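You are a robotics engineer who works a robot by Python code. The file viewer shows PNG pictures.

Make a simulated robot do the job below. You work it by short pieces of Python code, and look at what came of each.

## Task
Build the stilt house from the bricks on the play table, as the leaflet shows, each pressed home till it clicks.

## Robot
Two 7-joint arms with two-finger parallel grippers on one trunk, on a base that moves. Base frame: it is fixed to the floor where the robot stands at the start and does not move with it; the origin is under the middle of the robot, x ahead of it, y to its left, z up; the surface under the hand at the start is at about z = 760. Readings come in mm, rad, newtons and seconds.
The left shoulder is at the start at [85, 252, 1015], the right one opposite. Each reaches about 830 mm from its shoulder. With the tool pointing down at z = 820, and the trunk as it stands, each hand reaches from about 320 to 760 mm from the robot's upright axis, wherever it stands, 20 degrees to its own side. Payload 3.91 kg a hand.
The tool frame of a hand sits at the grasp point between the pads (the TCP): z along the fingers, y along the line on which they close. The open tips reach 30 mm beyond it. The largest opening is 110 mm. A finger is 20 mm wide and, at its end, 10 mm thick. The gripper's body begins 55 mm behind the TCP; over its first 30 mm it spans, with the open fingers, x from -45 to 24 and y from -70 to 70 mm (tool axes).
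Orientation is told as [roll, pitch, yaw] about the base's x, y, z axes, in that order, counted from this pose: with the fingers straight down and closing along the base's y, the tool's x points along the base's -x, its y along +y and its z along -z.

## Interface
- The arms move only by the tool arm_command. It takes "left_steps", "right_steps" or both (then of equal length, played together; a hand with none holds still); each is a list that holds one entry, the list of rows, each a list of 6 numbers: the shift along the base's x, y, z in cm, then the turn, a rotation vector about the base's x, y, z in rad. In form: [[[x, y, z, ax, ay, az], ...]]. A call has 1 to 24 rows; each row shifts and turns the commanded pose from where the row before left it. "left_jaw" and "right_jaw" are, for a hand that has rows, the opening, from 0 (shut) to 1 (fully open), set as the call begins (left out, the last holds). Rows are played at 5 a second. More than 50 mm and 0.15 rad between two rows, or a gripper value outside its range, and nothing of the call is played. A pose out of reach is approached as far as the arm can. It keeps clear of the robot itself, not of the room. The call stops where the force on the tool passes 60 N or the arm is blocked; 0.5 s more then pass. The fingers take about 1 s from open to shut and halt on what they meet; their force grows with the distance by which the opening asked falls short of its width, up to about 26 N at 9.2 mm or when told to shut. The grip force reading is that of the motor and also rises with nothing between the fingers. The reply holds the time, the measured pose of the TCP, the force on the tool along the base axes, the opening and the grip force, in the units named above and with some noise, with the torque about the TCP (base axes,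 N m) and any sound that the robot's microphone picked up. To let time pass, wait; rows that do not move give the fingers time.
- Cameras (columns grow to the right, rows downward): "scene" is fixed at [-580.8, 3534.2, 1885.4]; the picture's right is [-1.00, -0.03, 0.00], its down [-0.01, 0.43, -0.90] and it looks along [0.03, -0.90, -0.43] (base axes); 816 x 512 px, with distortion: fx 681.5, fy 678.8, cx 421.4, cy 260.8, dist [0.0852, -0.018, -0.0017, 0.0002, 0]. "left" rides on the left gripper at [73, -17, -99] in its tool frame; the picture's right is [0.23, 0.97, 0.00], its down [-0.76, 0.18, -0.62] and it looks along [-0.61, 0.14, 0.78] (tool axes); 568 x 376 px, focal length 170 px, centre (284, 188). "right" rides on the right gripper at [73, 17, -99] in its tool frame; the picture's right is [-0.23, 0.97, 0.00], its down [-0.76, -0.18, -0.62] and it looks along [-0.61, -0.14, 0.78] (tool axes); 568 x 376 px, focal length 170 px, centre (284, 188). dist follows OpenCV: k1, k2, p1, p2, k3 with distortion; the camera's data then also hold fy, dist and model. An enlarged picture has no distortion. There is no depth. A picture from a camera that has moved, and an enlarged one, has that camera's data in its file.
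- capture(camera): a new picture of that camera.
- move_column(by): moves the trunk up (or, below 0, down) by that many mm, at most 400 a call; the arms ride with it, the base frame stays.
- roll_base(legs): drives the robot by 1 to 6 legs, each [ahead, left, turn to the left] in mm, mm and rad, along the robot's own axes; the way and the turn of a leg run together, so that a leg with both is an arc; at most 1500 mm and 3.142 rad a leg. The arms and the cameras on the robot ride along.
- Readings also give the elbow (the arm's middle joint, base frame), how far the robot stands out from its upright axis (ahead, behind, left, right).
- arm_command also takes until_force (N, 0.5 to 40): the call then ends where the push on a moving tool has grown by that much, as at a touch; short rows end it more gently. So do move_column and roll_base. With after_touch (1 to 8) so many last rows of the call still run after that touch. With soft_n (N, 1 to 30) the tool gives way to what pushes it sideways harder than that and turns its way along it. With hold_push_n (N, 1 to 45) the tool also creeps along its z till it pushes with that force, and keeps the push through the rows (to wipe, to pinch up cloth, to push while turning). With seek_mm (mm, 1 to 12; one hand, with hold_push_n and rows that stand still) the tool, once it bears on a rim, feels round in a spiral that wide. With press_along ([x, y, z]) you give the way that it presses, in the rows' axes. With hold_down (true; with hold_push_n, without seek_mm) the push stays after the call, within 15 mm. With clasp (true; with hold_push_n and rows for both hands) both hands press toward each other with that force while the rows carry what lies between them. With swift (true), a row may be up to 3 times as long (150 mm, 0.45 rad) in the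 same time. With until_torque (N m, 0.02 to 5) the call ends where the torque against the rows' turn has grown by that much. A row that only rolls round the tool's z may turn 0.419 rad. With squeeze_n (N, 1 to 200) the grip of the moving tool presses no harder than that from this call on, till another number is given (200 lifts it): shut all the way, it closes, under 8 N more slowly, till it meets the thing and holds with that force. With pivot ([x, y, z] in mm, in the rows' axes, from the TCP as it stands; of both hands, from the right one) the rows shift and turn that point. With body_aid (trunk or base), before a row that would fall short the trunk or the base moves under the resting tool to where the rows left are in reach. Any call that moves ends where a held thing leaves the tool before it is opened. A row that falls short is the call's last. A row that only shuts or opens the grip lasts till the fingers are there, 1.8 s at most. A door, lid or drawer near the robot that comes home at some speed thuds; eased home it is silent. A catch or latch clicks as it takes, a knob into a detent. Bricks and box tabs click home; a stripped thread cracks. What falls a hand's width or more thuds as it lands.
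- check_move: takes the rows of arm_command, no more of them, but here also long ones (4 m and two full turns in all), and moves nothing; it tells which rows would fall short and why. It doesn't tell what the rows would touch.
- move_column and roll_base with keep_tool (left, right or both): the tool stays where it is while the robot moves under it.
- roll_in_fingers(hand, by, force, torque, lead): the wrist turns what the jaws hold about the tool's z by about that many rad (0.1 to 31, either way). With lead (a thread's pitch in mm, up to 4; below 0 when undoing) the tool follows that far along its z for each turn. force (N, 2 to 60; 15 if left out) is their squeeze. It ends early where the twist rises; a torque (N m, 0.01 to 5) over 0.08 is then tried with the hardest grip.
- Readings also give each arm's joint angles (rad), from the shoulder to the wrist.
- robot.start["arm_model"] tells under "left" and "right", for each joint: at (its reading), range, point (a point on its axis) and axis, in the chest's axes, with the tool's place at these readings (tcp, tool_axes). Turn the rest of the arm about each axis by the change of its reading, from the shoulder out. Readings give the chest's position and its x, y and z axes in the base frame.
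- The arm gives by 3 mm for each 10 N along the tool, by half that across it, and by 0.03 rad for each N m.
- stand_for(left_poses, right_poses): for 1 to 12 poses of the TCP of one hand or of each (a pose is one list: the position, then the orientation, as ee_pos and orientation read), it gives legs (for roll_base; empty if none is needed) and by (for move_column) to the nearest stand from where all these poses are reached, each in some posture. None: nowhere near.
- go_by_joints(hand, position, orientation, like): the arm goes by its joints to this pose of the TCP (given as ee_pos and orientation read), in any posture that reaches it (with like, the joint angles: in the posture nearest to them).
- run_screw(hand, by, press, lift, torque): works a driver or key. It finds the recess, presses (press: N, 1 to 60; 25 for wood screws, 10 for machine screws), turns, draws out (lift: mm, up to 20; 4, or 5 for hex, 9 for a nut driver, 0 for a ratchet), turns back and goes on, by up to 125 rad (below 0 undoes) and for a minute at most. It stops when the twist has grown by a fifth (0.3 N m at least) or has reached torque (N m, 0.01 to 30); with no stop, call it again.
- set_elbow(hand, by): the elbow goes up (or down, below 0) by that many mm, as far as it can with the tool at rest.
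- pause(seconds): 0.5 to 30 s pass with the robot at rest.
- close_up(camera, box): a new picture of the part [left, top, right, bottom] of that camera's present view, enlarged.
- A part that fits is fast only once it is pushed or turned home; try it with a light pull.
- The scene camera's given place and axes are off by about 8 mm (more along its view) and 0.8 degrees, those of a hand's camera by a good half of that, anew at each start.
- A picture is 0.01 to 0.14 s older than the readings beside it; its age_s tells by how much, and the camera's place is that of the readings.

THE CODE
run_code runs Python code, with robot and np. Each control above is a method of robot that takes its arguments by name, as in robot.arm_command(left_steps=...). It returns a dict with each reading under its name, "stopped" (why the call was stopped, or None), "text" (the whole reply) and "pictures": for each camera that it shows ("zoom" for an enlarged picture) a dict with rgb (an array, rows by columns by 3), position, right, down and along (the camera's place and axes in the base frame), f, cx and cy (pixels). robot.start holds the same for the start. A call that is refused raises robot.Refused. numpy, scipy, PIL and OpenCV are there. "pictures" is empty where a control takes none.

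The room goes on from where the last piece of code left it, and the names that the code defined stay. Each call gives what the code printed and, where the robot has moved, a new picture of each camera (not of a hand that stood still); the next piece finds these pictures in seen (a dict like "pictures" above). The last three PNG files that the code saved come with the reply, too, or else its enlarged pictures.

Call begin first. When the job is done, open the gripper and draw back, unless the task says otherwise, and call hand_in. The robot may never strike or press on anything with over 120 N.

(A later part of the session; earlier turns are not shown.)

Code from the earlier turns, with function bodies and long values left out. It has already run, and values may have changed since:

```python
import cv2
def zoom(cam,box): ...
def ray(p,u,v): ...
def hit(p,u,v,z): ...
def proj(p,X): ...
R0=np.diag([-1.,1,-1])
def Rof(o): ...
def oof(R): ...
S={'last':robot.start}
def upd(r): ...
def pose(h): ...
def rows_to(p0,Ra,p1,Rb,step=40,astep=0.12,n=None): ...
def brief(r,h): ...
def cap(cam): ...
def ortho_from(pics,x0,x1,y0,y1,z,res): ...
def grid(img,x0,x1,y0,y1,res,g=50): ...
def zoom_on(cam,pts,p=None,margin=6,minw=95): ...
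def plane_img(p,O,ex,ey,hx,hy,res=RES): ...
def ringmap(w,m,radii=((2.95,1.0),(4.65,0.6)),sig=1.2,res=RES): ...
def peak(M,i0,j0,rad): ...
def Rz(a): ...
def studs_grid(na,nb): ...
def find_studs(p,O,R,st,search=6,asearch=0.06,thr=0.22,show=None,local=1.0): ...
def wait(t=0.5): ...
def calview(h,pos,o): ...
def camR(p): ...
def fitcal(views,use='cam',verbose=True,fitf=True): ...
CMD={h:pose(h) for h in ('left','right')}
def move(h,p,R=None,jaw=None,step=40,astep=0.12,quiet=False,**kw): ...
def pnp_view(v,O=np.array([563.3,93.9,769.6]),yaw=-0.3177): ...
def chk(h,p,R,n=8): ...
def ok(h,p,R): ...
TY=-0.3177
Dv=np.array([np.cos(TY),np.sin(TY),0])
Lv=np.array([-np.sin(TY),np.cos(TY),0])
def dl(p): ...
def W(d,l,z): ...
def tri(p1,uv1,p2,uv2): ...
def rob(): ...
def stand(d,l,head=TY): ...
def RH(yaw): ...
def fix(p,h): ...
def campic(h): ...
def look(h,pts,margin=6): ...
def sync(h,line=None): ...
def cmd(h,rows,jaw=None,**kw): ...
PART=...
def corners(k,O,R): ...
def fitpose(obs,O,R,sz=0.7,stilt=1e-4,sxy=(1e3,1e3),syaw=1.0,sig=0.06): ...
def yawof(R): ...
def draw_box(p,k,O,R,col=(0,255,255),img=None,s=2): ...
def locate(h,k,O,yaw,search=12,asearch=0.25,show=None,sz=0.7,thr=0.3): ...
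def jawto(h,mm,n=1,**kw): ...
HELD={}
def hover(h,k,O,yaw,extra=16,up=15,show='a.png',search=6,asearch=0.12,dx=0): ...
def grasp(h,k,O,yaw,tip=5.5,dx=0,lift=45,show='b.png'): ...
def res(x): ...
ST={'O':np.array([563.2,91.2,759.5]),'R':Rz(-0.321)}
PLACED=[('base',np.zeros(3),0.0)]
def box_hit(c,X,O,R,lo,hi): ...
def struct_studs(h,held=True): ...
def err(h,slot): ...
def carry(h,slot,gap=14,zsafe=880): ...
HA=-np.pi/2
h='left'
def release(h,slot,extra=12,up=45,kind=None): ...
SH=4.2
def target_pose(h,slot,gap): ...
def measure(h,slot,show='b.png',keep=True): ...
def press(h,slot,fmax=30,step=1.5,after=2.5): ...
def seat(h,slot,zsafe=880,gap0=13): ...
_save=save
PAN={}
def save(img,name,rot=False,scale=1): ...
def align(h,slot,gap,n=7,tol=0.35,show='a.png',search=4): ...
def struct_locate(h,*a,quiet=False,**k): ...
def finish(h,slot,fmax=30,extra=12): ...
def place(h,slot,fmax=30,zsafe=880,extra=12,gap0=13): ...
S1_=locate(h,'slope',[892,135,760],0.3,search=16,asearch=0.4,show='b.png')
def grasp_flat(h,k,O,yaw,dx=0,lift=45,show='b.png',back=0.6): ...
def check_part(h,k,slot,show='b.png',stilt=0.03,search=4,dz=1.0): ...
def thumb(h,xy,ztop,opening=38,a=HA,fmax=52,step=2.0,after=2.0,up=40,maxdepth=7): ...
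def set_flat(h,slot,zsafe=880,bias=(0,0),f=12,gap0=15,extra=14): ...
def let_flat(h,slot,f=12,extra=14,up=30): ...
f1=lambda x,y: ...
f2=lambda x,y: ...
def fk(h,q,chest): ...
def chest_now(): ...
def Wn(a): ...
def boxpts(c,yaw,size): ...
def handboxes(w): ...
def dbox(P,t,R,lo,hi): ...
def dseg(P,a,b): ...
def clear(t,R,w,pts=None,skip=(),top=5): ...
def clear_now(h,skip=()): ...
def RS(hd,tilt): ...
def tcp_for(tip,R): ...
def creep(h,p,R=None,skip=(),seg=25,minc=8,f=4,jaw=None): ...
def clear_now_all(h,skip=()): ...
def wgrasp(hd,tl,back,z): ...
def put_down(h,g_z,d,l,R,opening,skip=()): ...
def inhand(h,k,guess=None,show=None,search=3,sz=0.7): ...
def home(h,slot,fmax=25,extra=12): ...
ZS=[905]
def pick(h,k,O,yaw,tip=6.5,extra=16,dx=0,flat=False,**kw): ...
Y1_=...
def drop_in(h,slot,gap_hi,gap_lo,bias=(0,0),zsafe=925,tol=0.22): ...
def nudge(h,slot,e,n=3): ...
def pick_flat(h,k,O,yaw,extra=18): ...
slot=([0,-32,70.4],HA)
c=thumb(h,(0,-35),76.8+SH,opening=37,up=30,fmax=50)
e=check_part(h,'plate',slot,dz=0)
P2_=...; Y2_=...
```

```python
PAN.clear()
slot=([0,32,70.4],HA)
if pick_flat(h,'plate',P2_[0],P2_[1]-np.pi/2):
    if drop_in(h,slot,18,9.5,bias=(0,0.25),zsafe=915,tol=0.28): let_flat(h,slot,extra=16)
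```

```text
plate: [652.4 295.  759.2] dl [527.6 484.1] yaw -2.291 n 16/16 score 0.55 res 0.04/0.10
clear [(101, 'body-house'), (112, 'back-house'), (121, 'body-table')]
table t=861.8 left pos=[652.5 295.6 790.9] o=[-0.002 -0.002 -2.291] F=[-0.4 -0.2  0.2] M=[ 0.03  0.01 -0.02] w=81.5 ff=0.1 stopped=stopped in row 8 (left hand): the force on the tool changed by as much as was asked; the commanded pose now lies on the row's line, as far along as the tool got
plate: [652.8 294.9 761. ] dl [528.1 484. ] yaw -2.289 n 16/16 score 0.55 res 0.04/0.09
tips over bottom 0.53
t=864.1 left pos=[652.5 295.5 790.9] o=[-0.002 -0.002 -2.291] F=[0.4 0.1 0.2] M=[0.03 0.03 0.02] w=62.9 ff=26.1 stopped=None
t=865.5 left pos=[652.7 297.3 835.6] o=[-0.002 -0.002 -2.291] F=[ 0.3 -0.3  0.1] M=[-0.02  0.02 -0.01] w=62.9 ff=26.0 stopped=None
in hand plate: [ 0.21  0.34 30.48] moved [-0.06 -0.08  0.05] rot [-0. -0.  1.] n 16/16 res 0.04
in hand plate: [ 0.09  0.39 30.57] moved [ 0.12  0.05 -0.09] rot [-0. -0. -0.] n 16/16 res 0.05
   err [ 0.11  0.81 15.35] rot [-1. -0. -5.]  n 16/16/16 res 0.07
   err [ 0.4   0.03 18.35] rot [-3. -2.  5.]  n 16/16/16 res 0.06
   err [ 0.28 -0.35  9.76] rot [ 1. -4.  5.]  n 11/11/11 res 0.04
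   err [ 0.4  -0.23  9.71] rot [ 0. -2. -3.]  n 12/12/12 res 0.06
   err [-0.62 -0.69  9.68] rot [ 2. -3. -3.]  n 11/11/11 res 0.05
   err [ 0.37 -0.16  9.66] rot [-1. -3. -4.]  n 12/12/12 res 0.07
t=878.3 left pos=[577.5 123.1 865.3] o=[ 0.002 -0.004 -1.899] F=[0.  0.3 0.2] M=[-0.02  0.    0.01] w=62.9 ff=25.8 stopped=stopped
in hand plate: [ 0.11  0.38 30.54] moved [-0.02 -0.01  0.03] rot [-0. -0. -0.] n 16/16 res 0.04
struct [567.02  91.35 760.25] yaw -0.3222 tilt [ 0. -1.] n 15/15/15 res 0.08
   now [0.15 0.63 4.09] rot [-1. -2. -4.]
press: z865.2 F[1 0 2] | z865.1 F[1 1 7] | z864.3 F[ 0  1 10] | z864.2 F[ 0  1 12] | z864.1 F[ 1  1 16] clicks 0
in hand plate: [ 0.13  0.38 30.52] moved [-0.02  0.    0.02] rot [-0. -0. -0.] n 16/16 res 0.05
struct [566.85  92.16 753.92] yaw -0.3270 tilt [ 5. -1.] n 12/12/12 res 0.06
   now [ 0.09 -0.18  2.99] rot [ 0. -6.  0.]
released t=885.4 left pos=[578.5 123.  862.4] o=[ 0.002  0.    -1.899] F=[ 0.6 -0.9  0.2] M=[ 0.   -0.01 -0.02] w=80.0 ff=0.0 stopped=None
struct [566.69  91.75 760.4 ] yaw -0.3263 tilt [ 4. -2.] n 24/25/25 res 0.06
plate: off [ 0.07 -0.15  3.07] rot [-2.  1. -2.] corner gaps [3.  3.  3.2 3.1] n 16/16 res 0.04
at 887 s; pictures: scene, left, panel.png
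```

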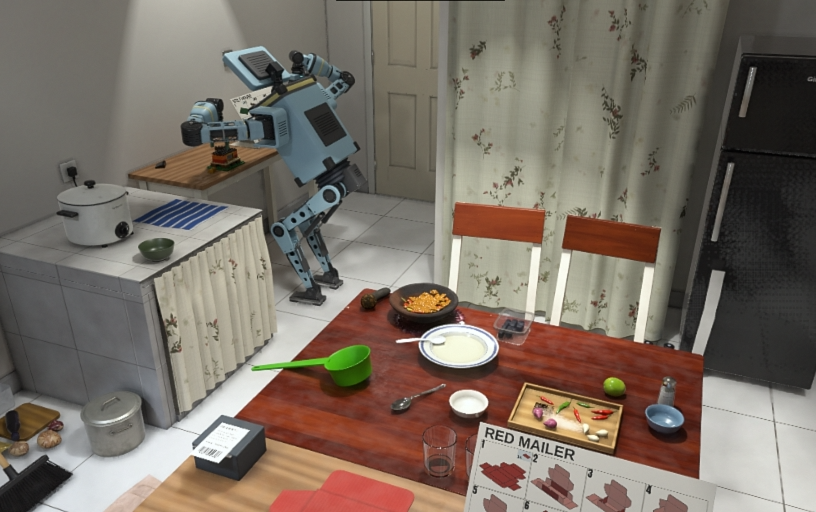

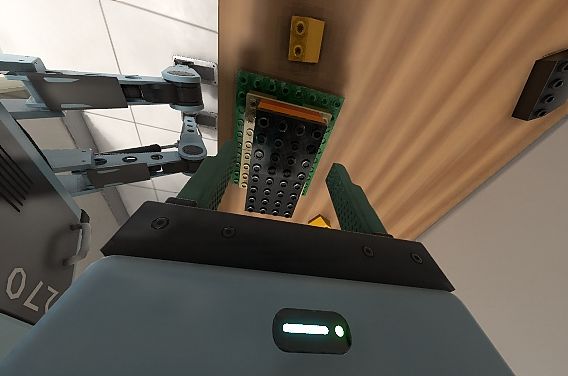

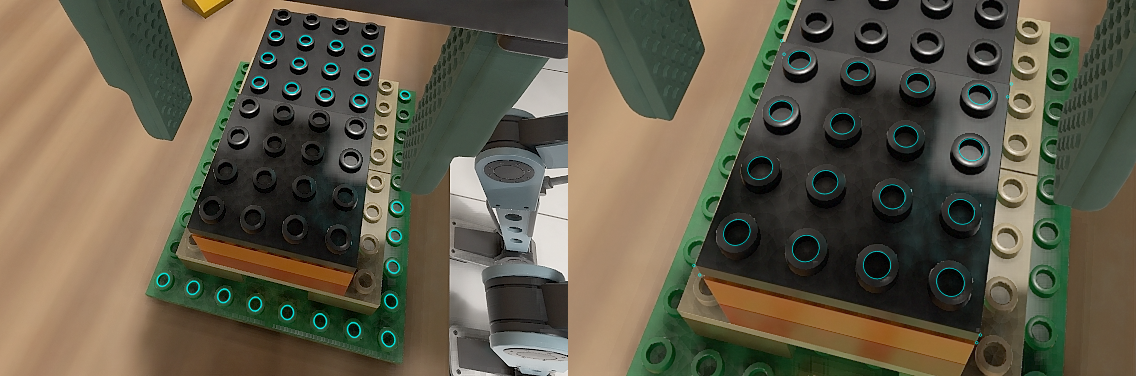

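```python
PAN.clear()
c=thumb(h,(0,35),76.8+SH,opening=37,up=30,fmax=50)
jawto(h,90); wait()
e=check_part(h,'plate',slot,dz=0)
if c and e[2]<0.7:
    PLACED.append(('plate',np.array(slot[0],float),slot[1])); print('placed')
    move(h,np.r_[CMD[h][0][:2],925],quiet=True); move(h,W(680,120,910),RH(-1.3),jaw=1,quiet=True); wait()
    S2_=locate(h,'slope',[684,-203,760],-1.37,search=12,asearch=0.3,show='c.png')
    Y1_=locate(h,'tip',Y1_[0],Y1_[1],search=5,asearch=0.2,show='b.png')
```

```text
touch at 2.5 over home; stopped True
  >> heard: click
thumb: 2.4:[-1  1  8] 2.3:[ 2  2 17] 2.1:[ 0  2 24] 1.9:[-1  2 28] -0.0:[-1  3 28] -0.2:[-1  4 33] -0.2:[-1  4 38] -0.3:[-1  4 40] clicks 1 stopped None
struct [567.7   91.97 758.19] yaw -0.3242 tilt [ 2. -1.] n 29/31/31 res 0.06
plate: off [ 0.03 -0.12  0.13] rot [-3.  1. -3.] corner gaps [0.1 0.  0.3 0.2] n 16/16 res 0.04
placed
slope: [ 681.5 -203.1  759.2] dl [710.8  20. ] yaw -1.333 n 4/4 score 0.51 res 0.02/0.03
tip: [628.3 -81.6 760.3] dl [622.4 118.7] yaw 2.330 n 2/2 score 0.55 res 0.30/0.32
at 907 s; pictures: scene, left, panel.png
```

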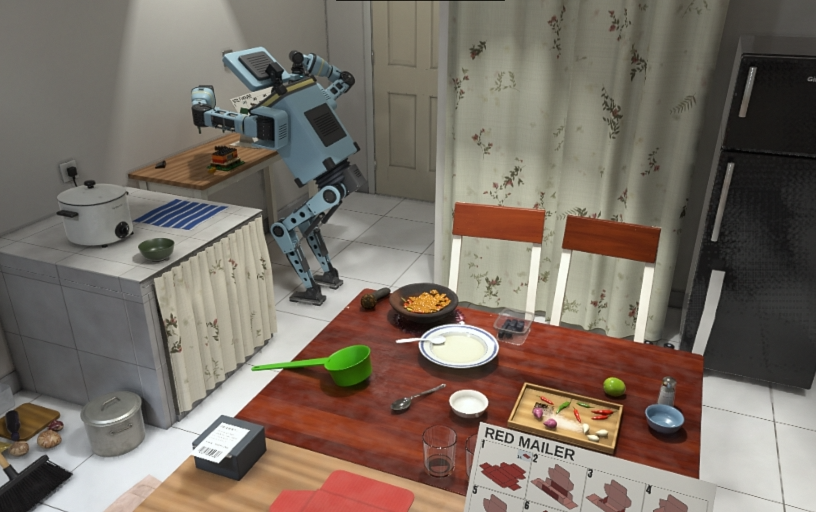

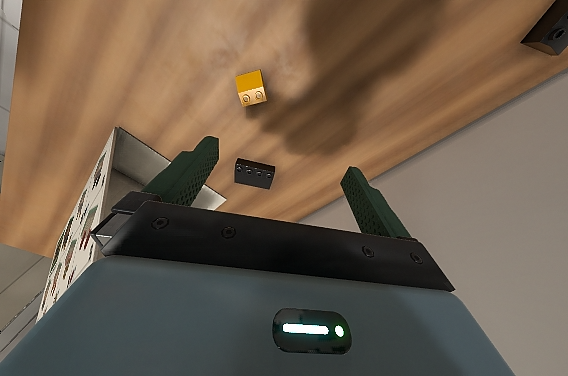

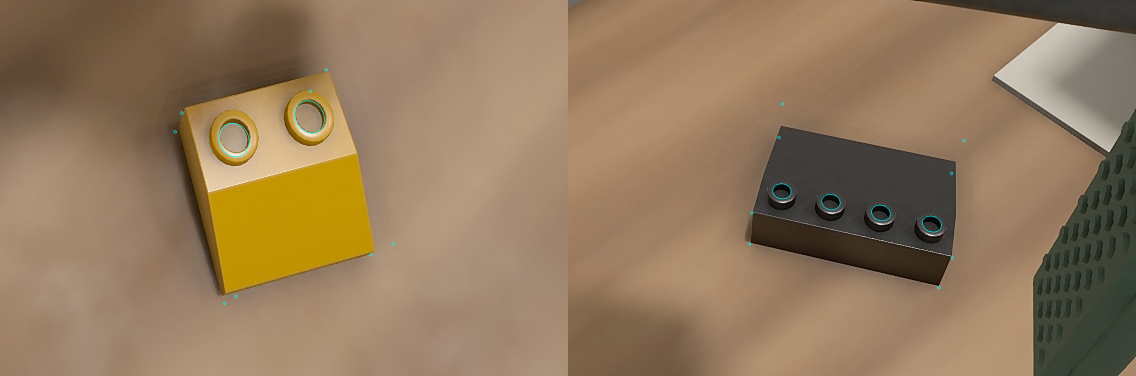

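```python
PAN.clear()
LOOSE={'y1':boxpts(Y1_[0],0.75,[32,32,24]),'house':boxpts(np.r_[ST['O'][:2],760],TY,[100,132,100]),'s1':boxpts(S1_[0],S1_[1],[48,64,24]),'y2':boxpts(Y2_[0],Y2_[1],[32,32,24])}
ZS[0]=935
slot=([0,40,76.8],HA)
R=RH(S2_[1]); jawto(h,82)
if creep(h,np.r_[S2_[0][:2],830],R,seg=30):
    wait(); A=locate(h,'slope',S2_[0],S2_[1],search=5,asearch=0.1,show='a.png')
    print(clear(np.r_[A[0][:2],792],RH(A[1]),82))
    if grasp(h,'slope',*A,tip=2.5,lift=30) and creep(h,CMD[h][0]+70*Lv+[0,0,30],seg=40):
        if drop_in(h,slot,16,8,zsafe=925,tol=0.3): 
            press(h,slot,fmax=20); measure(h,slot); release(h,slot,16,up=35); PLACED.pop(); check_part(h,'slope',slot,dz=3,stilt=0.002)
```

```text
at [711.4  20.4 829.6] clear [(14, 'back-leaf'), (15, 'wrist-leaf'), (28, 'fore-leaf')] (28, 'fore-leaf') elbow [ 508.5  254.4 1012. ]
slope: [ 682.7 -201.7  758.2] dl [711.6  21.7] yaw -1.331 n 4/4 score 0.49 res 0.03/0.05
[(25, 'wrist-leaf'), (31, 'back-leaf'), (48, 'f2-foot'), (79, 'body-leaf'), (85, 'body-foot')]
t=919.4 left pos=[ 685.2 -201.2  791.2] o=[-0.004  0.004 -1.336] F=[-0.9 -0.8 -0.6] M=[ 0.03 -0.01 -0.01] w=62.9 ff=25.9 stopped=None
t=920.2 left pos=[ 685.  -200.   823.1] o=[-0.004  0.004 -1.336] F=[ 0.2  0.3 -0.6] M=[-0.02  0.    0.  ] w=62.9 ff=25.5 stopped=None
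in hand slope: [ 0.02  0.37 32.4 ] moved [-0.02  0.37  0.1 ] rot [-0.  0. -1.] n 4/4 res 0.02
at [712.   90.9 853.3] clear [(60, 'f2-y1'), (78, 'back-leaf'), (84, 'wrist-leaf')] (94, 'elbow-house') elbow [ 524.1  336.9 1023.4]
in hand slope: [-0.09  0.41 32.47] moved [ 0.11  0.05 -0.07] rot [ 0. -0.  2.] n 4/4 res 0.02
   err [ 1.25  0.25 16.22] rot [ 2. -0.  1.]  n 15/16/16 res 0.06
   err [ 1.28  0.11 16.19] rot [3. 0. 1.]  n 15/15/15 res 0.05
   err [ 0.03  0.81 16.11] rot [3. 1. 1.]  n 15/15/15 res 0.05
   err [0.11 0.51 7.86] rot [ 3. -1.  1.]  n 12/12/12 res 0.06
   err [0.13 0.52 7.93] rot [ 4. -1.  1.]  n 12/12/12 res 0.06
   err [0.12 0.49 7.91] rot [ 3. -1.  1.]  n 12/12/12 res 0.07
   err [ 0.46 -0.43  7.91] rot [ 3. -1.  1.]  n 12/12/12 res 0.05
   err [-0.06  0.61  7.96] rot [ 3. -3.  2.]  n 11/11/11 res 0.05
   err [-0.16 -0.25  7.8 ] rot [ 3. -1.  1.]  n 12/12/12 res 0.06
t=940.5 left pos=[579.  130.4 872. ] o=[ 0.001  0.004 -1.896] F=[-0.1 -0.2 -0.4] M=[-0.03 -0.01  0.  ] w=62.9 ff=25.5 stopped=stop
in hand slope: [-0.08  0.43 32.44] moved [-0.    0.02  0.03] rot [-0.  0.  0.] n 4/4 res 0.03
struct [565.83  91.27 759.5 ] yaw -0.3244 tilt [2. 3.] n 16/16/16 res 0.10
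   now [ 0.15 -0.12  3.4 ] rot [ 5. -1.  1.]
press: z871.9 F[-1  0  2] | z871.8 F[-1  1  8] | z871.7 F[ 0  2 10] | z871.5 F[-1  2 15] | z871.5 F[ 0  2 16] | z871.7 F[-1  3 21] clicks 0
in hand slope: [-0.07  0.42 32.46] moved [-0.01 -0.01 -0.02] rot [ 0. -0. -1.] n 4/4 res 0.04
struct [565.73  91.52 750.95] yaw -0.3249 tilt [3. 0.] n 14/15/15 res 0.07
   now [ 0.1  -0.15  2.86] rot [ 3. -3.  1.]
released t=948.2 left pos=[580.3 129.6 871.9] o=[ 0.002  0.004 -1.895] F=[-0.7  0.7  0.2] M=[-0.02  0.03  0.  ] w=79.9 ff=0.1 stopped=None
struct [565.78  91.   760.39] yaw -0.3244 tilt [2. 2.] n 27/27/27 res 0.06
slope: off [ 0.1  -0.09  3.  ] rot [ 0. -0.  1.] corner gaps [3. 3. 3. 3.] n 4/4 res 0.02
at 950 s; pictures: scene, left, panel.png
```

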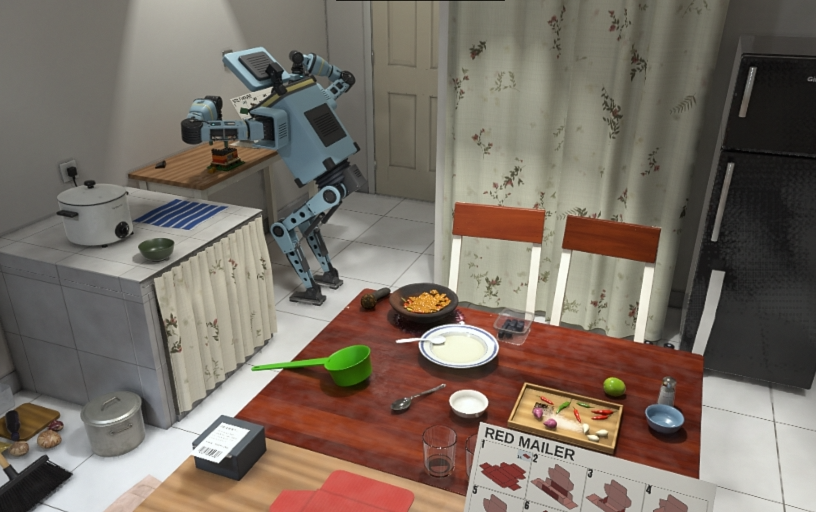

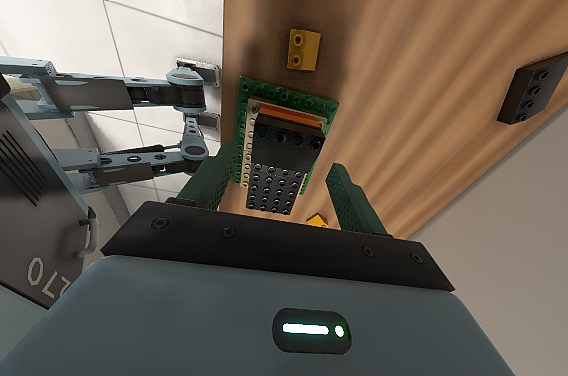

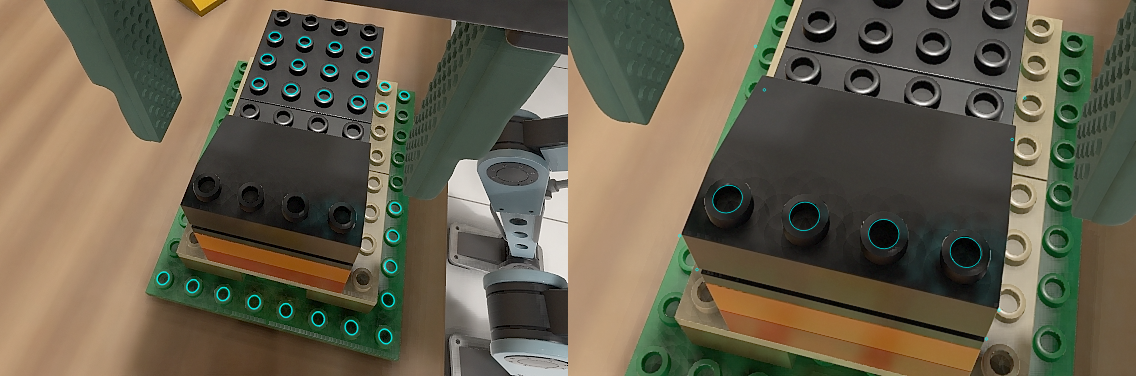

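```python
PAN.clear()
c=thumb(h,(0,32),93.2,opening=26,up=35,fmax=48,maxdepth=5.5)
jawto(h,90); wait()
e=check_part(h,'slope',slot,dz=0,stilt=0.002)
```

```text
touch at 3.5 over home; stopped True
  >> heard: click
thumb: 3.2:[0 0 8] 3.0:[ 2  1 16] 2.6:[ 1  1 24] 2.4:[ 2  3 29] -0.4:[ 1  3 29] 0.1:[ 1  2 30] 0.1:[ 2  2 35] clicks 1 stopped None
struct [565.7   91.78 758.78] yaw -0.3249 tilt [-0. -1.] n 35/36/36 res 0.06
slope: off [ 0.08 -0.03 -0.24] rot [-0. -0.  0.] corner gaps [-0.2 -0.2 -0.2 -0.2] n 4/4 res 0.03
at 966 s; pictures: scene, left, panel.png
```

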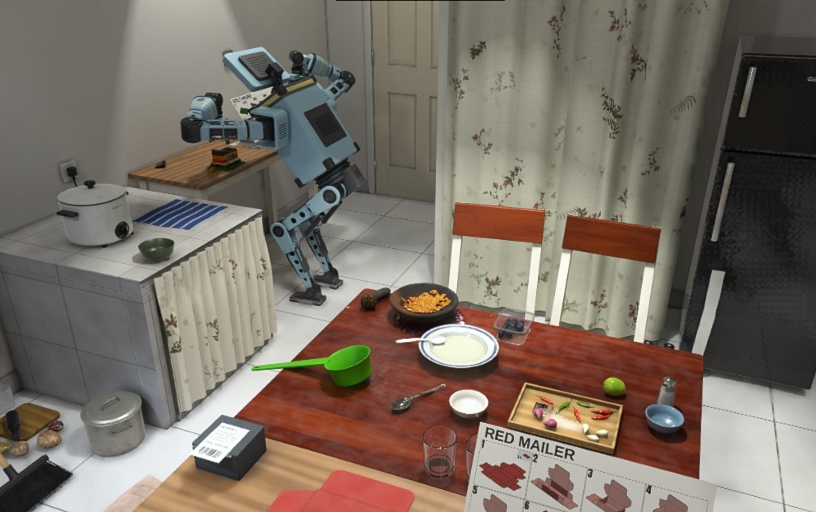

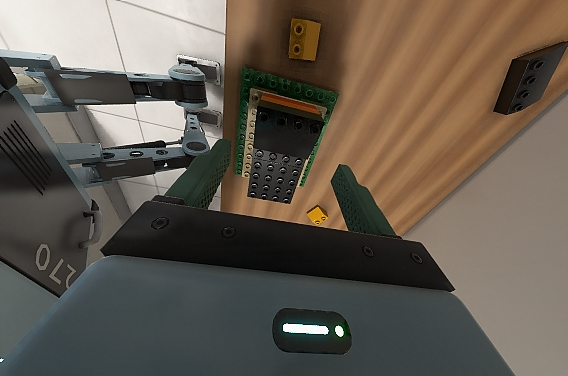

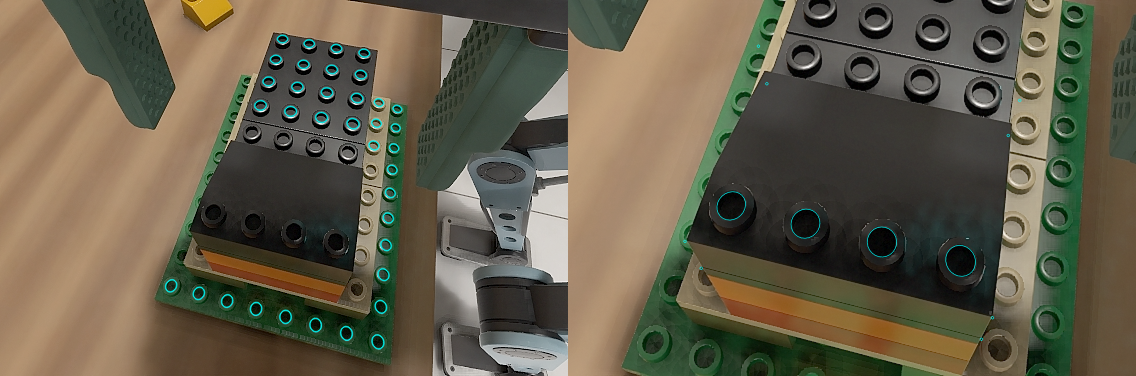

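```python
PAN.clear()
PLACED.append(('slope',np.array(slot[0],float),slot[1]))
move(h,np.r_[CMD[h][0][:2],935],quiet=True)
R=Rof([0,-0.3,S1_[1]]); g=tcp_for(np.r_[S1_[0][:2],767],R); print(clear(g,R,80,skip=('s1',)))
move(h,W(700,400,925),R,jaw=80/110,quiet=True)
if creep(h,g+[0,0,40],R,seg=40,skip=('s1',)):
    wait(); S1_=locate(h,'slope',S1_[0],S1_[1],search=6,asearch=0.1,show='a.png')
    R=Rof([0,-0.3,S1_[1]]); g=tcp_for(np.r_[S1_[0][:2],766.5]-Rz(S1_[1])[:,0]*3,R)
    if creep(h,g+[0,0,35],R,skip=('s1',)) and creep(h,g,R,skip=('s1',)):
        jawto(h,0); r=wait(); print(brief(r,h)); gz=pose(h)[0][2]
        t,Rt=CMD[h]; HELD[h]=('slope',Rt.T@(S1_[0]-t),Rt.T@Rz(S1_[1])); LOOSE.pop('s1')
        if creep(h,g+[0,0,30]-10*Dv): S1_=put_down(h,gz,700,400,R,80)
```

```text
[(34, 'body-wall'), (35, 'back-wall'), (43, 'f2-wall'), (62, 'wrist-wall'), (81, 'body-table')]
at [794.9 406.9 835.9] clear [(34, 'body-wall'), (35, 'back-wall'), (43, 'f2-wall')] (75, 'fore-wall') elbow [ 480.7  530.6 1005.2]
slope: [889.9 139.2 759.1] dl [801.9 410.2] yaw 0.261 n 4/4 score 0.54 res 0.02/0.04
at [792.3 404.4 830.7] clear [(37, 'body-wall'), (37, 'back-wall'), (45, 'f2-wall')] (77, 'fore-wall') elbow [ 480.4  530.4 1003.4]
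at [792.7 403.7 795.4] clear [(36, 'body-wall'), (37, 'back-wall'), (45, 'f2-wall')] (77, 'fore-wall') elbow [475.5 527.5 983. ]
t=983.5 left pos=[879.1 135.8 795.4] o=[-0.001 -0.3    0.262] F=[ 0.  -1.6 -0.4] M=[-0.01  0.01  0.02] w=62.8 ff=26.1 stopped=None
at [782.3 405.6 826.5] clear [(47, 'body-wall'), (48, 'back-wall'), (60, 'f2-wall')] (87, 'fore-wall') elbow [471.7 537.5 997.6]
[(71, 'cam-house'), (123, 'back-house'), (127, 'body-house')]
at [700.4 401.7 802.9] clear [(38, 'cam-house'), (88, 'body-table'), (88, 'wrist-house')] (96, 'fore-house') elbow [434.5 586.6 988.8]
t=994.5 left pos=[789.  162.3 795.4] o=[ 0.    -0.299  0.26 ] F=[-1.3  0.7  0.5] M=[ 0.   -0.01  0.  ] w=62.9 ff=25.8 stopped=stopped in row 17 (left hand): the force on the tool changed by as much as was asked; the commanded pose now lies on the row's line, as far along as the tool got
slope: [800.9 164.8 759.7] dl [709.3 406.8] yaw 0.261 n 4/4 score 0.55 res 0.02/0.04
at 997 s; pictures: scene, left, panel.png
```

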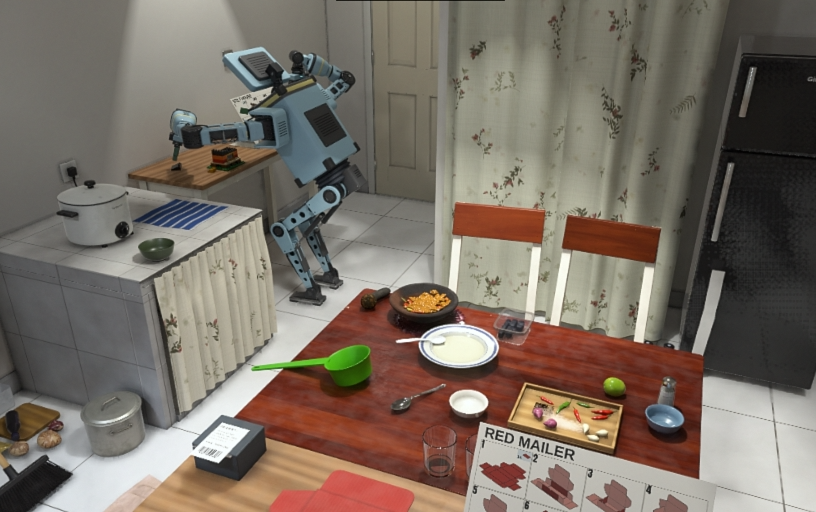

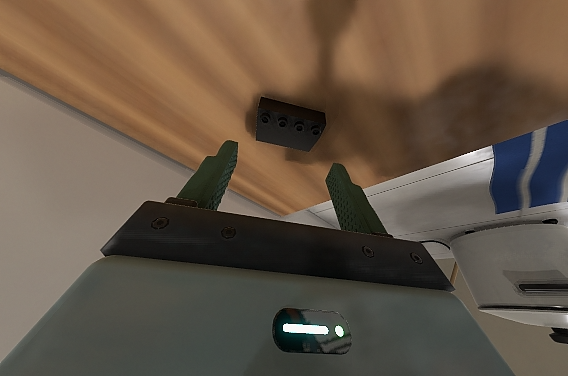

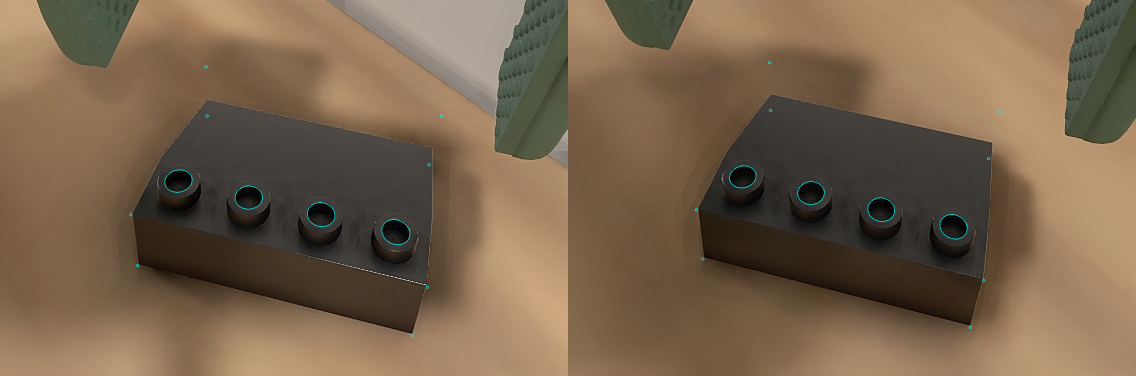

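```python
PAN.clear()
slot=([0,-40,76.8],HA)
move(h,W(690,400,935),RH(-1.2),quiet=True)
if pick(h,'slopeF',S1_[0],S1_[1]-np.pi,tip=3,extra=18):
    if drop_in(h,slot,16,8,zsafe=935,tol=0.3): 
        press(h,slot,fmax=20); measure(h,slot); release(h,slot,16,up=35); PLACED.pop(); check_part(h,'slopeF',slot,dz=3,stilt=0.002)
```

```text
slopeF: [801.4 164.8 758.3] dl [709.8 406.9] yaw -2.878 n 4/4 score 0.54 res 0.03/0.06
clear [(87, 'cam-wall'), (88, 'body-table'), (100, 'wrist-wall')]
t=1009.7 left pos=[802.3 166.7 791.7] o=[ 0.    -0.001 -2.881] F=[-0.3  0.2  0. ] M=[-0.04 -0.01 -0.01] w=62.8 ff=26.4 stopped=None
t=1010.7 left pos=[801.7 165.7 836.7] o=[ 0.    -0.001 -2.881] F=[ 0.1 -0.1 -0.5] M=[-0.04  0.    0.  ] w=62.8 ff=25.8 stopped=None
in hand slopeF: [-1.06  0.37 32.43] moved [1.06 0.37 0.57] rot [-0. -0.  1.] n 4/4 res 0.01
in hand slopeF: [-1.51  0.36 33.38] moved [ 0.44 -0.   -0.95] rot [-0.  0. -2.] n 4/4 res 0.06
   err [-0.1  -0.42 15.5 ] rot [-2.  4. -6.]  n 17/18/18 res 0.06
   err [-0.02 -0.42 15.5 ] rot [-1.  3.  4.]  n 17/18/18 res 0.08
   err [-0.17 -0.37  6.97] rot [-2.  4.  3.]  n 17/17/17 res 0.08
   err [-0.12 -0.36  8.04] rot [-2.  3.  3.]  n 17/17/17 res 0.08
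   err [-0.13 -0.41  7.93] rot [-2.  4.  3.]  n 16/17/17 res 0.06
   err [-0.14 -0.39  7.99] rot [-1.  3.  3.]  n 17/17/17 res 0.06
t=1023.9 left pos=[554.6  56.2 873.6] o=[-0.005 -0.003 -1.894] F=[-0.4  0.2  0.1] M=[-0.02 -0.03 -0.02] w=62.8 ff=26.0 stopped=sto
in hand slopeF: [-1.64  0.4  33.58] moved [ 0.13  0.04 -0.2 ] rot [-0.  0.  1.] n 4/4 res 0.06
struct [566.26  92.55 760.  ] yaw -0.3219 tilt [-2. -1.] n 17/17/17 res 0.06
   now [ 0.   -0.76  3.27] rot [-2.  3.  1.]
press: z873.6 F[0 0 3] | z873.4 F[-1  2  7] | z873.3 F[0 2 9] | z872.9 F[ 0  3 14] | z872.8 F[ 0  2 16] | z872.6 F[ 0  3 20] | z872.4 F[-1  3 24] clicks 0
in hand slopeF: [-1.64  0.38 33.54] moved [-0.   -0.02  0.03] rot [-0. -0.  0.] n 4/4 res 0.06
struct [565.85  92.9  750.74] yaw -0.3221 tilt [ 3. -5.] n 15/16/16 res 0.05
   now [ 0.03 -0.78  2.16] rot [-4. -3.  1.]
released t=1032.4 left pos=[555.   55.  870.6] o=[ 0.001 -0.005 -1.893] F=[-0.8  0.4 -0.6] M=[ 0.02 -0.01  0.01] w=79.7 ff=0.0 stopped=None
struct [566.46  92.79 760.08] yaw -0.3215 tilt [ 0. -5.] n 19/21/21 res 0.09
slopeF: off [-0.02 -0.67  2.19] rot [ 0.  0. -1.] corner gaps [2.2 2.2 2.2 2.2] n 4/4 res 0.05
at 1035 s; pictures: scene, left, panel.png
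```

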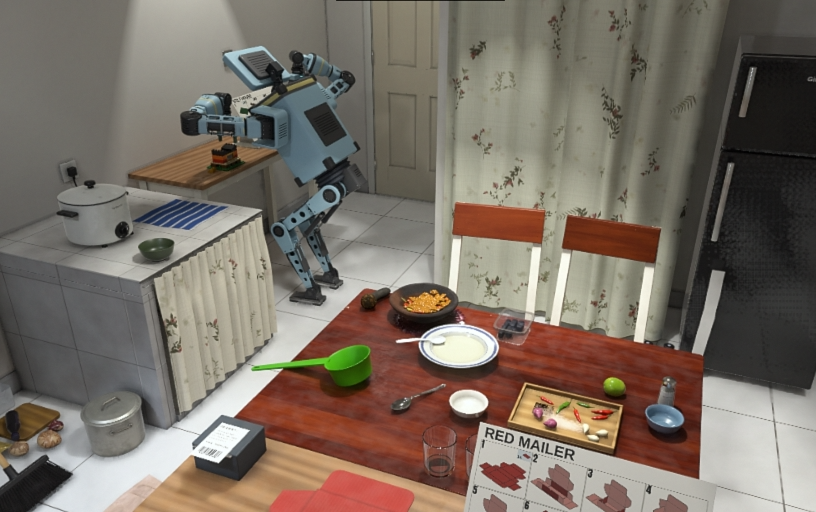

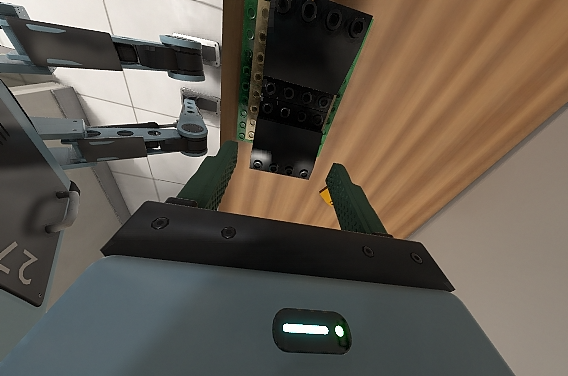

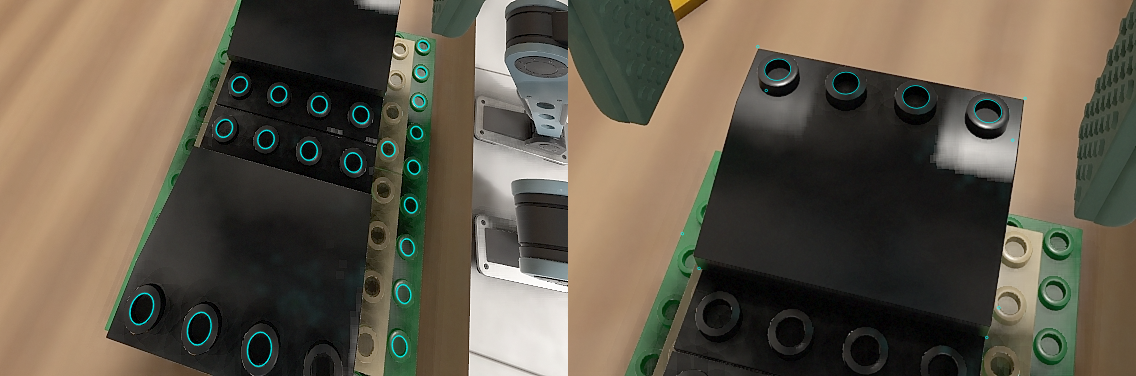

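```python
PAN.clear()
c=thumb(h,(0,-32),93.2,opening=26,up=45,fmax=48,maxdepth=5.5)
jawto(h,90); wait()
e=check_part(h,'slopeF',slot,dz=0,stilt=0.002)
```

```text
touch at 2.4 over home; stopped True
  >> heard: click
thumb: 2.2:[0 1 7] 2.0:[ 3  2 16] 2.6:[ 1  2 21] 2.4:[ 0  2 29] 0.7:[ 0  4 31] 0.6:[ 0  4 34] clicks 1 stopped None
struct [566.38  92.79 759.57] yaw -0.3226 tilt [-0. -4.] n 20/22/22 res 0.09
slopeF: off [-0.13 -0.11 -0.09] rot [ 0.  0. -2.] corner gaps [-0.1 -0.1 -0.1 -0.1] n 4/4 res 0.05
at 1049 s; pictures: scene, left, panel.png
```

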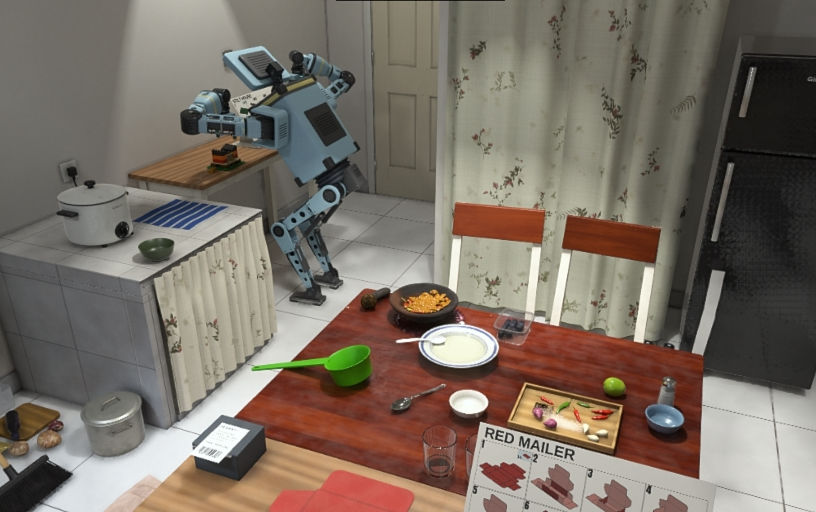

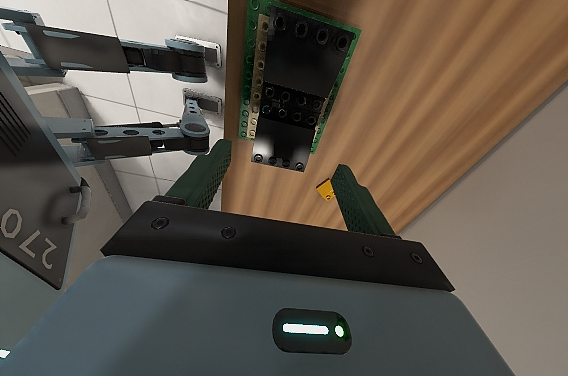

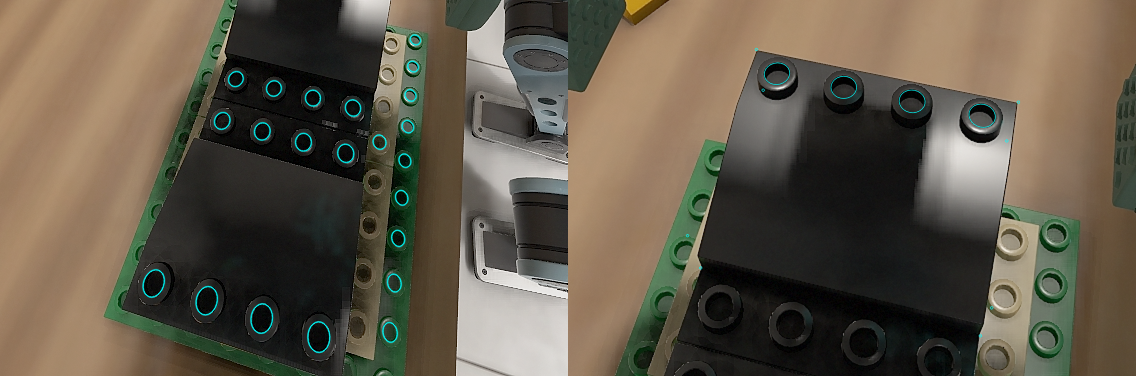

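```python
PAN.clear()
PLACED.append(('slopeF',np.array(slot[0],float),slot[1]))
def housepts():
    out=[]
    for k,o,a in PLACED:
        s=np.array(PART[k]['size'],float); n=[max(3,int(s[0]/6)),max(3,int(s[1]/6))]
        g=np.array([[x*s[0],y*s[1],z] for x in np.linspace(-.5,.5,n[0]) for y in np.linspace(-.5,.5,n[1]) for z in(s[2]/2,s[2]+(SH if k!='base' else 1))])
        out.append((g@Rz(a).T+o)@ST['R'].T+np.r_[ST['O'][:2],760])
    return np.vstack(out)
LOOSE={'house':housepts()}
move(h,np.r_[CMD[h][0][:2],940],quiet=True)
R=RH(Y2_[1]); ey=Rz(Y2_[1])[:,1]; ex=Rz(Y2_[1])[:,0]
move(h,np.r_[Y2_[0][:2],940]+20*ey-6*ex,R,jaw=84/110,quiet=True)
if creep(h,np.r_[Y2_[0][:2],850]+20*ey-6*ex,seg=45):
    wait(); Y2_=locate(h,'tip',Y2_[0],Y2_[1],search=5,asearch=0.15,show='a.png')
    for off in (16,18,20,22): print(off,clear(np.r_[Y2_[0][:2],796.5]+off*ey-6*ex,R,32+2*off+12)[:3])
```

```text
at [506.2 400.4 851.4] clear [(16, 'f2-house'), (47, 'body-house'), (77, 'back-house')] (134, 'fore-house') elbow [ 334.4  658.2 1024.6]
tip: [605.  204.4 759.4] dl [510.9 383.2] yaw -0.180 n 2/2 score 0.62 res 0.04/0.04
16 [(2, 'f2-house'), (11, 'body-house'), (22, 'back-house')]
18 [(2, 'f2-house'), (13, 'body-house'), (23, 'back-house')]
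20 [(2, 'f2-house'), (13, 'body-house'), (24, 'back-house')]
22 [(2, 'f2-house'), (13, 'body-house'), (25, 'back-house')]
at 1058 s; pictures: scene, left, panel.png
```

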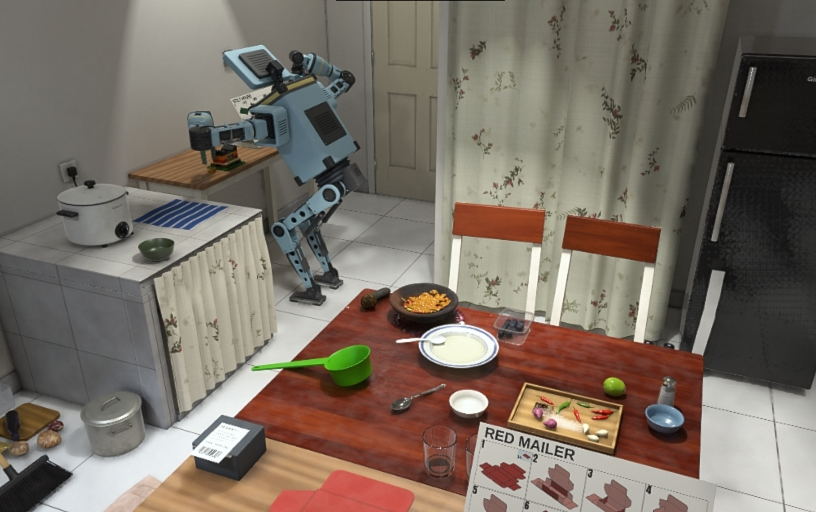

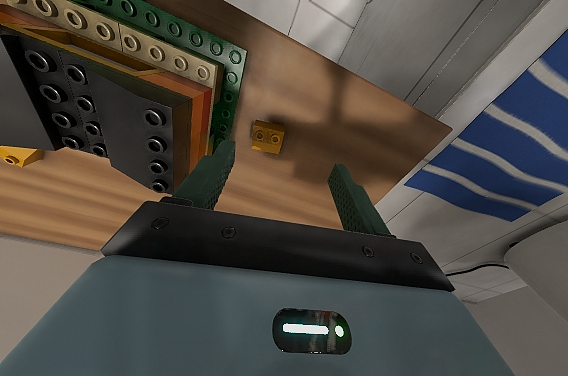

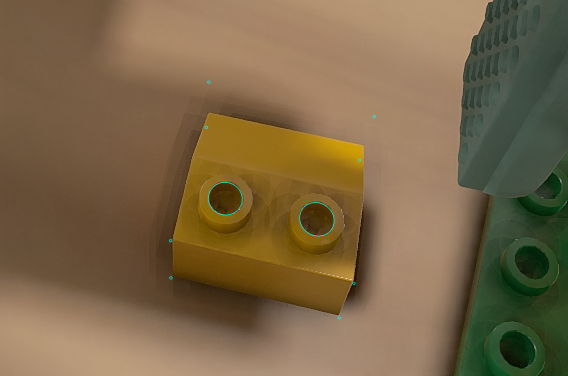

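```python
PAN.clear()
R=RH(Y2_[1]); ey=Rz(Y2_[1])[:,1]; ex=Rz(Y2_[1])[:,0]
g=np.r_[Y2_[0][:2],Y2_[0][2]+37.2]+18*ey-5*ex
jawto(h,77); move(h,np.r_[g[:2],845],R,quiet=True); wait()
r=move(h,g,step=6,until_force=3)
if not r['stopped']:
    for w in (66,56,46,38,0): jawto(h,w)
    r=wait(); print(brief(r,h))
    t,Rt=CMD[h]; HELD[h]=('tip',Rt.T@(Y2_[0]+18*ey-t),Rt.T@Rz(Y2_[1]))
    move(h,t+[0,0,40]+10*ey,step=12,quiet=True); move(h,np.r_[CMD[h][0][:2],940],quiet=True); wait()
    inhand(h,'tip',show='b.png',search=5,sz=0.4)
```

```text
t=1062.3 left pos=[605.2 224.  795.8] o=[-0.001 -0.001 -0.181] F=[-0.4  0.5  0. ] M=[-0.03 -0.01  0.04] w=76.9 ff=0.0 stopped=None
t=1065.8 left pos=[605.2 224.  795.7] o=[ 0.    -0.001 -0.181] F=[ 0.  -0.4  0.2] M=[ 0.02  0.01 -0.03] w=30.3 ff=26.2 stopped=None
in hand tip: [-5.8   0.39 37.51] moved [ 0.8   0.39 -0.31] rot [-0. -0. -5.] n 2/2 res 0.06
at 1068 s; pictures: scene, left, panel.png
```

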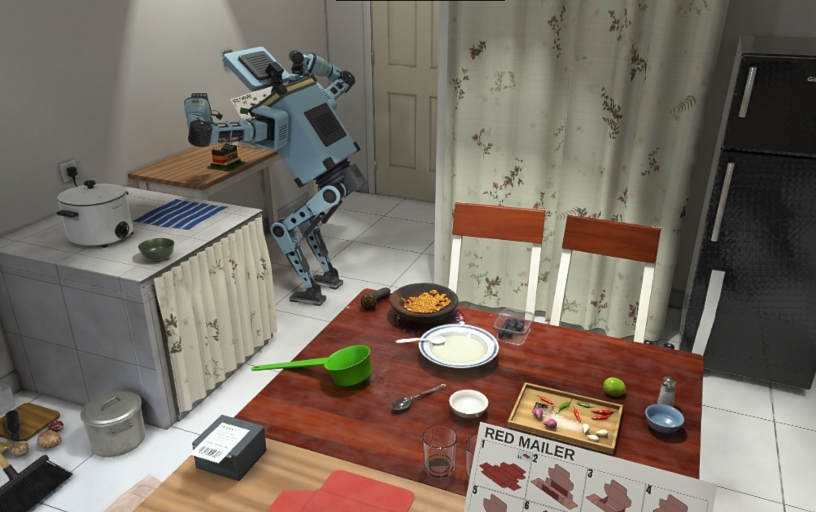

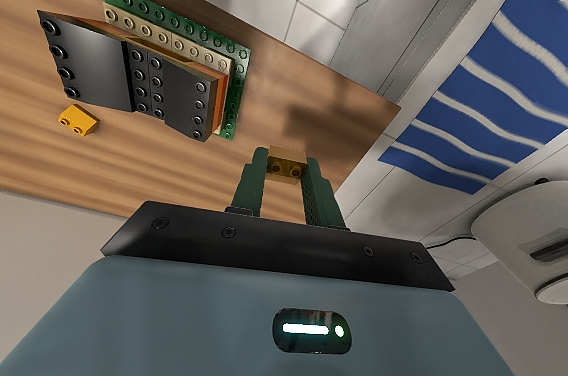

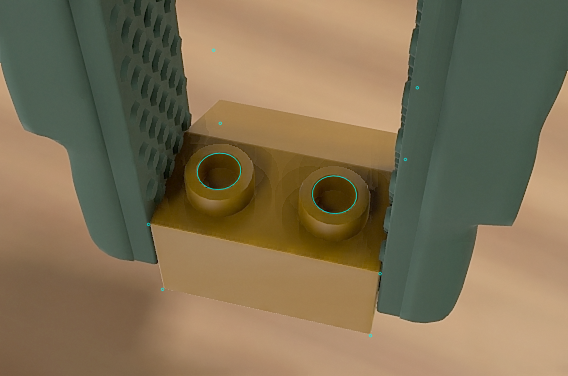

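```python
PAN.clear()
slot=([0,48,96],HA)
if drop_in(h,slot,18,8,zsafe=940,tol=0.3): print(home(h,slot,fmax=16))
```

```text
in hand tip: [-6.2   0.48 38.19] moved [ 0.4   0.09 -0.68] rot [-0. -0.  1.] n 2/2 res 0.04
   err [ 0.91 -0.99 18.69] rot [ 3. -2.  2.]  n 12/14/14 res 0.08
   err [-0.47  0.35 18.62] rot [ 1. -2.  2.]  n 11/14/14 res 0.12
   err [-0.35  0.24  7.81] rot [-0. -2.  2.]  n 13/13/13 res 0.06
   err [-0.35  0.22  7.97] rot [ 0. -2.  2.]  n 13/13/13 res 0.06
   err [-0.33  0.14  7.89] rot [ 1. -2.  2.]  n 13/14/14 res 0.06
t=1080.0 left pos=[583.  144.7 897.6] o=[-0.001  0.    -1.888] F=[ 0.5  0.2 -0.7] M=[ 0.04  0.02 -0.01] w=30.3 ff=26.5 stopped=sto
in hand tip: [-6.37  0.54 38.49] moved [ 0.17  0.06 -0.3 ] rot [-0. -0.  2.] n 2/2 res 0.02
struct [565.59  92.66 760.17] yaw -0.3222 tilt [-1. -1.] n 15/15/15 res 0.08
   now [0.46 0.21 2.9 ] rot [-1.  1.  3.]
press: z897.6 F[0 1 5] | z897.6 F[-1  1  7] | z897.5 F[ 0  2 12] | z897.5 F[-1  0 14] | z897.5 F[-1  2 18] clicks 0
in hand tip: [-6.47  0.56 38.64] moved [ 0.1   0.02 -0.15] rot [-0. -0.  0.] n 2/2 res 0.01
struct [564.71  92.99 753.02] yaw -0.3236 tilt [7. 0.] n 13/16/16 res 0.08
   now [ 0.64 -0.24  2.57] rot [ 2. -6.  5.]
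NOT HOME
False
at 1085 s; pictures: scene, left, panel.png
```

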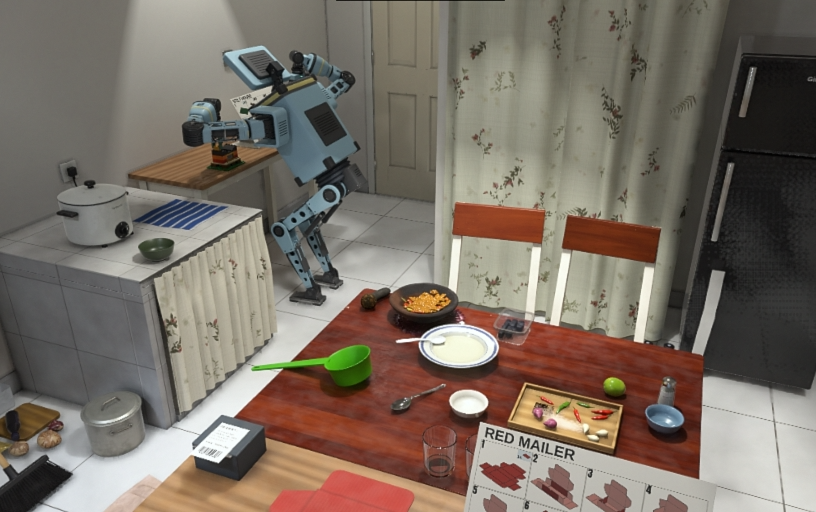

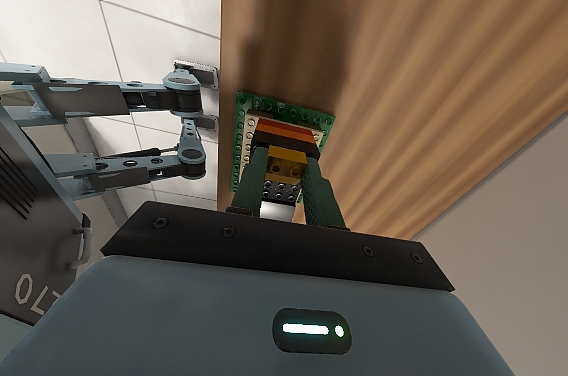

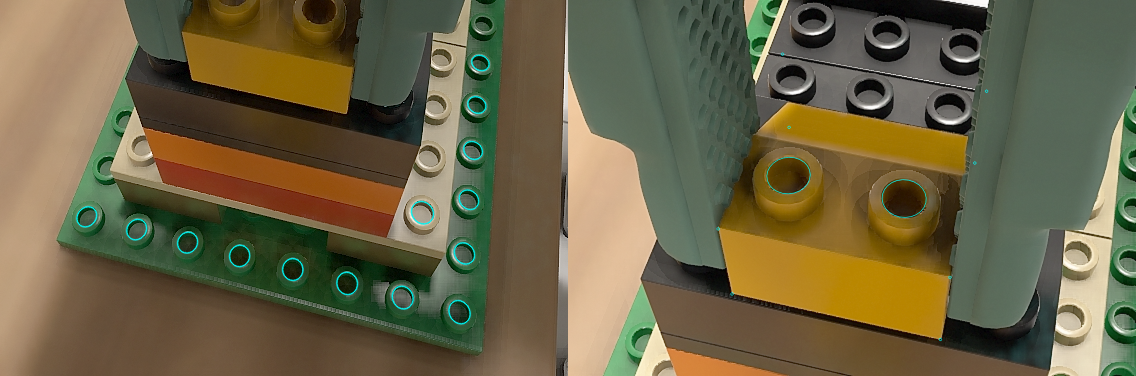

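```python
PAN.clear()
t,R=CMD[h]; dz=pose(h)[0][2]-t[2]
cmd(h,[[0,0,(dz+3)/30,0,0,0]]*3); wait(); print(brief(S['last'],h))
k,o,Ro=HELD[h]; HELD[h]=(k,np.array([-5.6,0.36,37.2]),R0.copy())
_ih=inhand
def inhand(h,k,guess=None,show=None,search=3,sz=0.7):
    return _ih(h,k,guess,show,search,0.01 if k.startswith('tip') else sz)
ST['O']=np.array([565.6,92.66,760.1])
e,rv=measure(h,slot,keep=False)
def edge_view(h,slot,name='w.png',ysign=1):
    t,R=CMD[h]; k,o,Ro=HELD[h]
    E=np.array([[x,ysign*63.7,96] for x in(-31.7,31.7)])@ST['R'].T+ST['O']
    p=look(h,np.vstack([E,corners(k,t+R@o,R@Ro)]),margin=4); img=draw_box(p,k,t+R@o,R@Ro)
    for x in(-31.7,31.7):
        for z in (96,76.8):
            u=proj(p,ST['R']@[x,ysign*63.7,z]+ST['O'])*2-0.5; cv2.circle(img,tuple(np.round(u*16).astype(int)),48,(255,0,255),1,cv2.LINE_AA,4)
    _save(img,name,True)
edge_view(h,slot)
```

```text
t=1086.6 left pos=[584.7 145.4 899.7] o=[ 0.     0.    -1.887] F=[-0.3 -0.3 -0.5] M=[0.   0.03 0.01] w=30.3 ff=25.8 stopped=None
in hand tip: [-5.59  0.33 37.2 ] moved [-0.01 -0.03 -0.  ] rot [-0. -0. -2.] n 2/2 res 0.09
struct [565.54  92.59 760.62] yaw -0.3233 tilt [ 1. -0.] n 14/16/16 res 0.09
   now [0.11 0.97 6.68] rot [ 0. -0.  4.]
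at 1087 s; pictures: scene, panel.png, w.png
```

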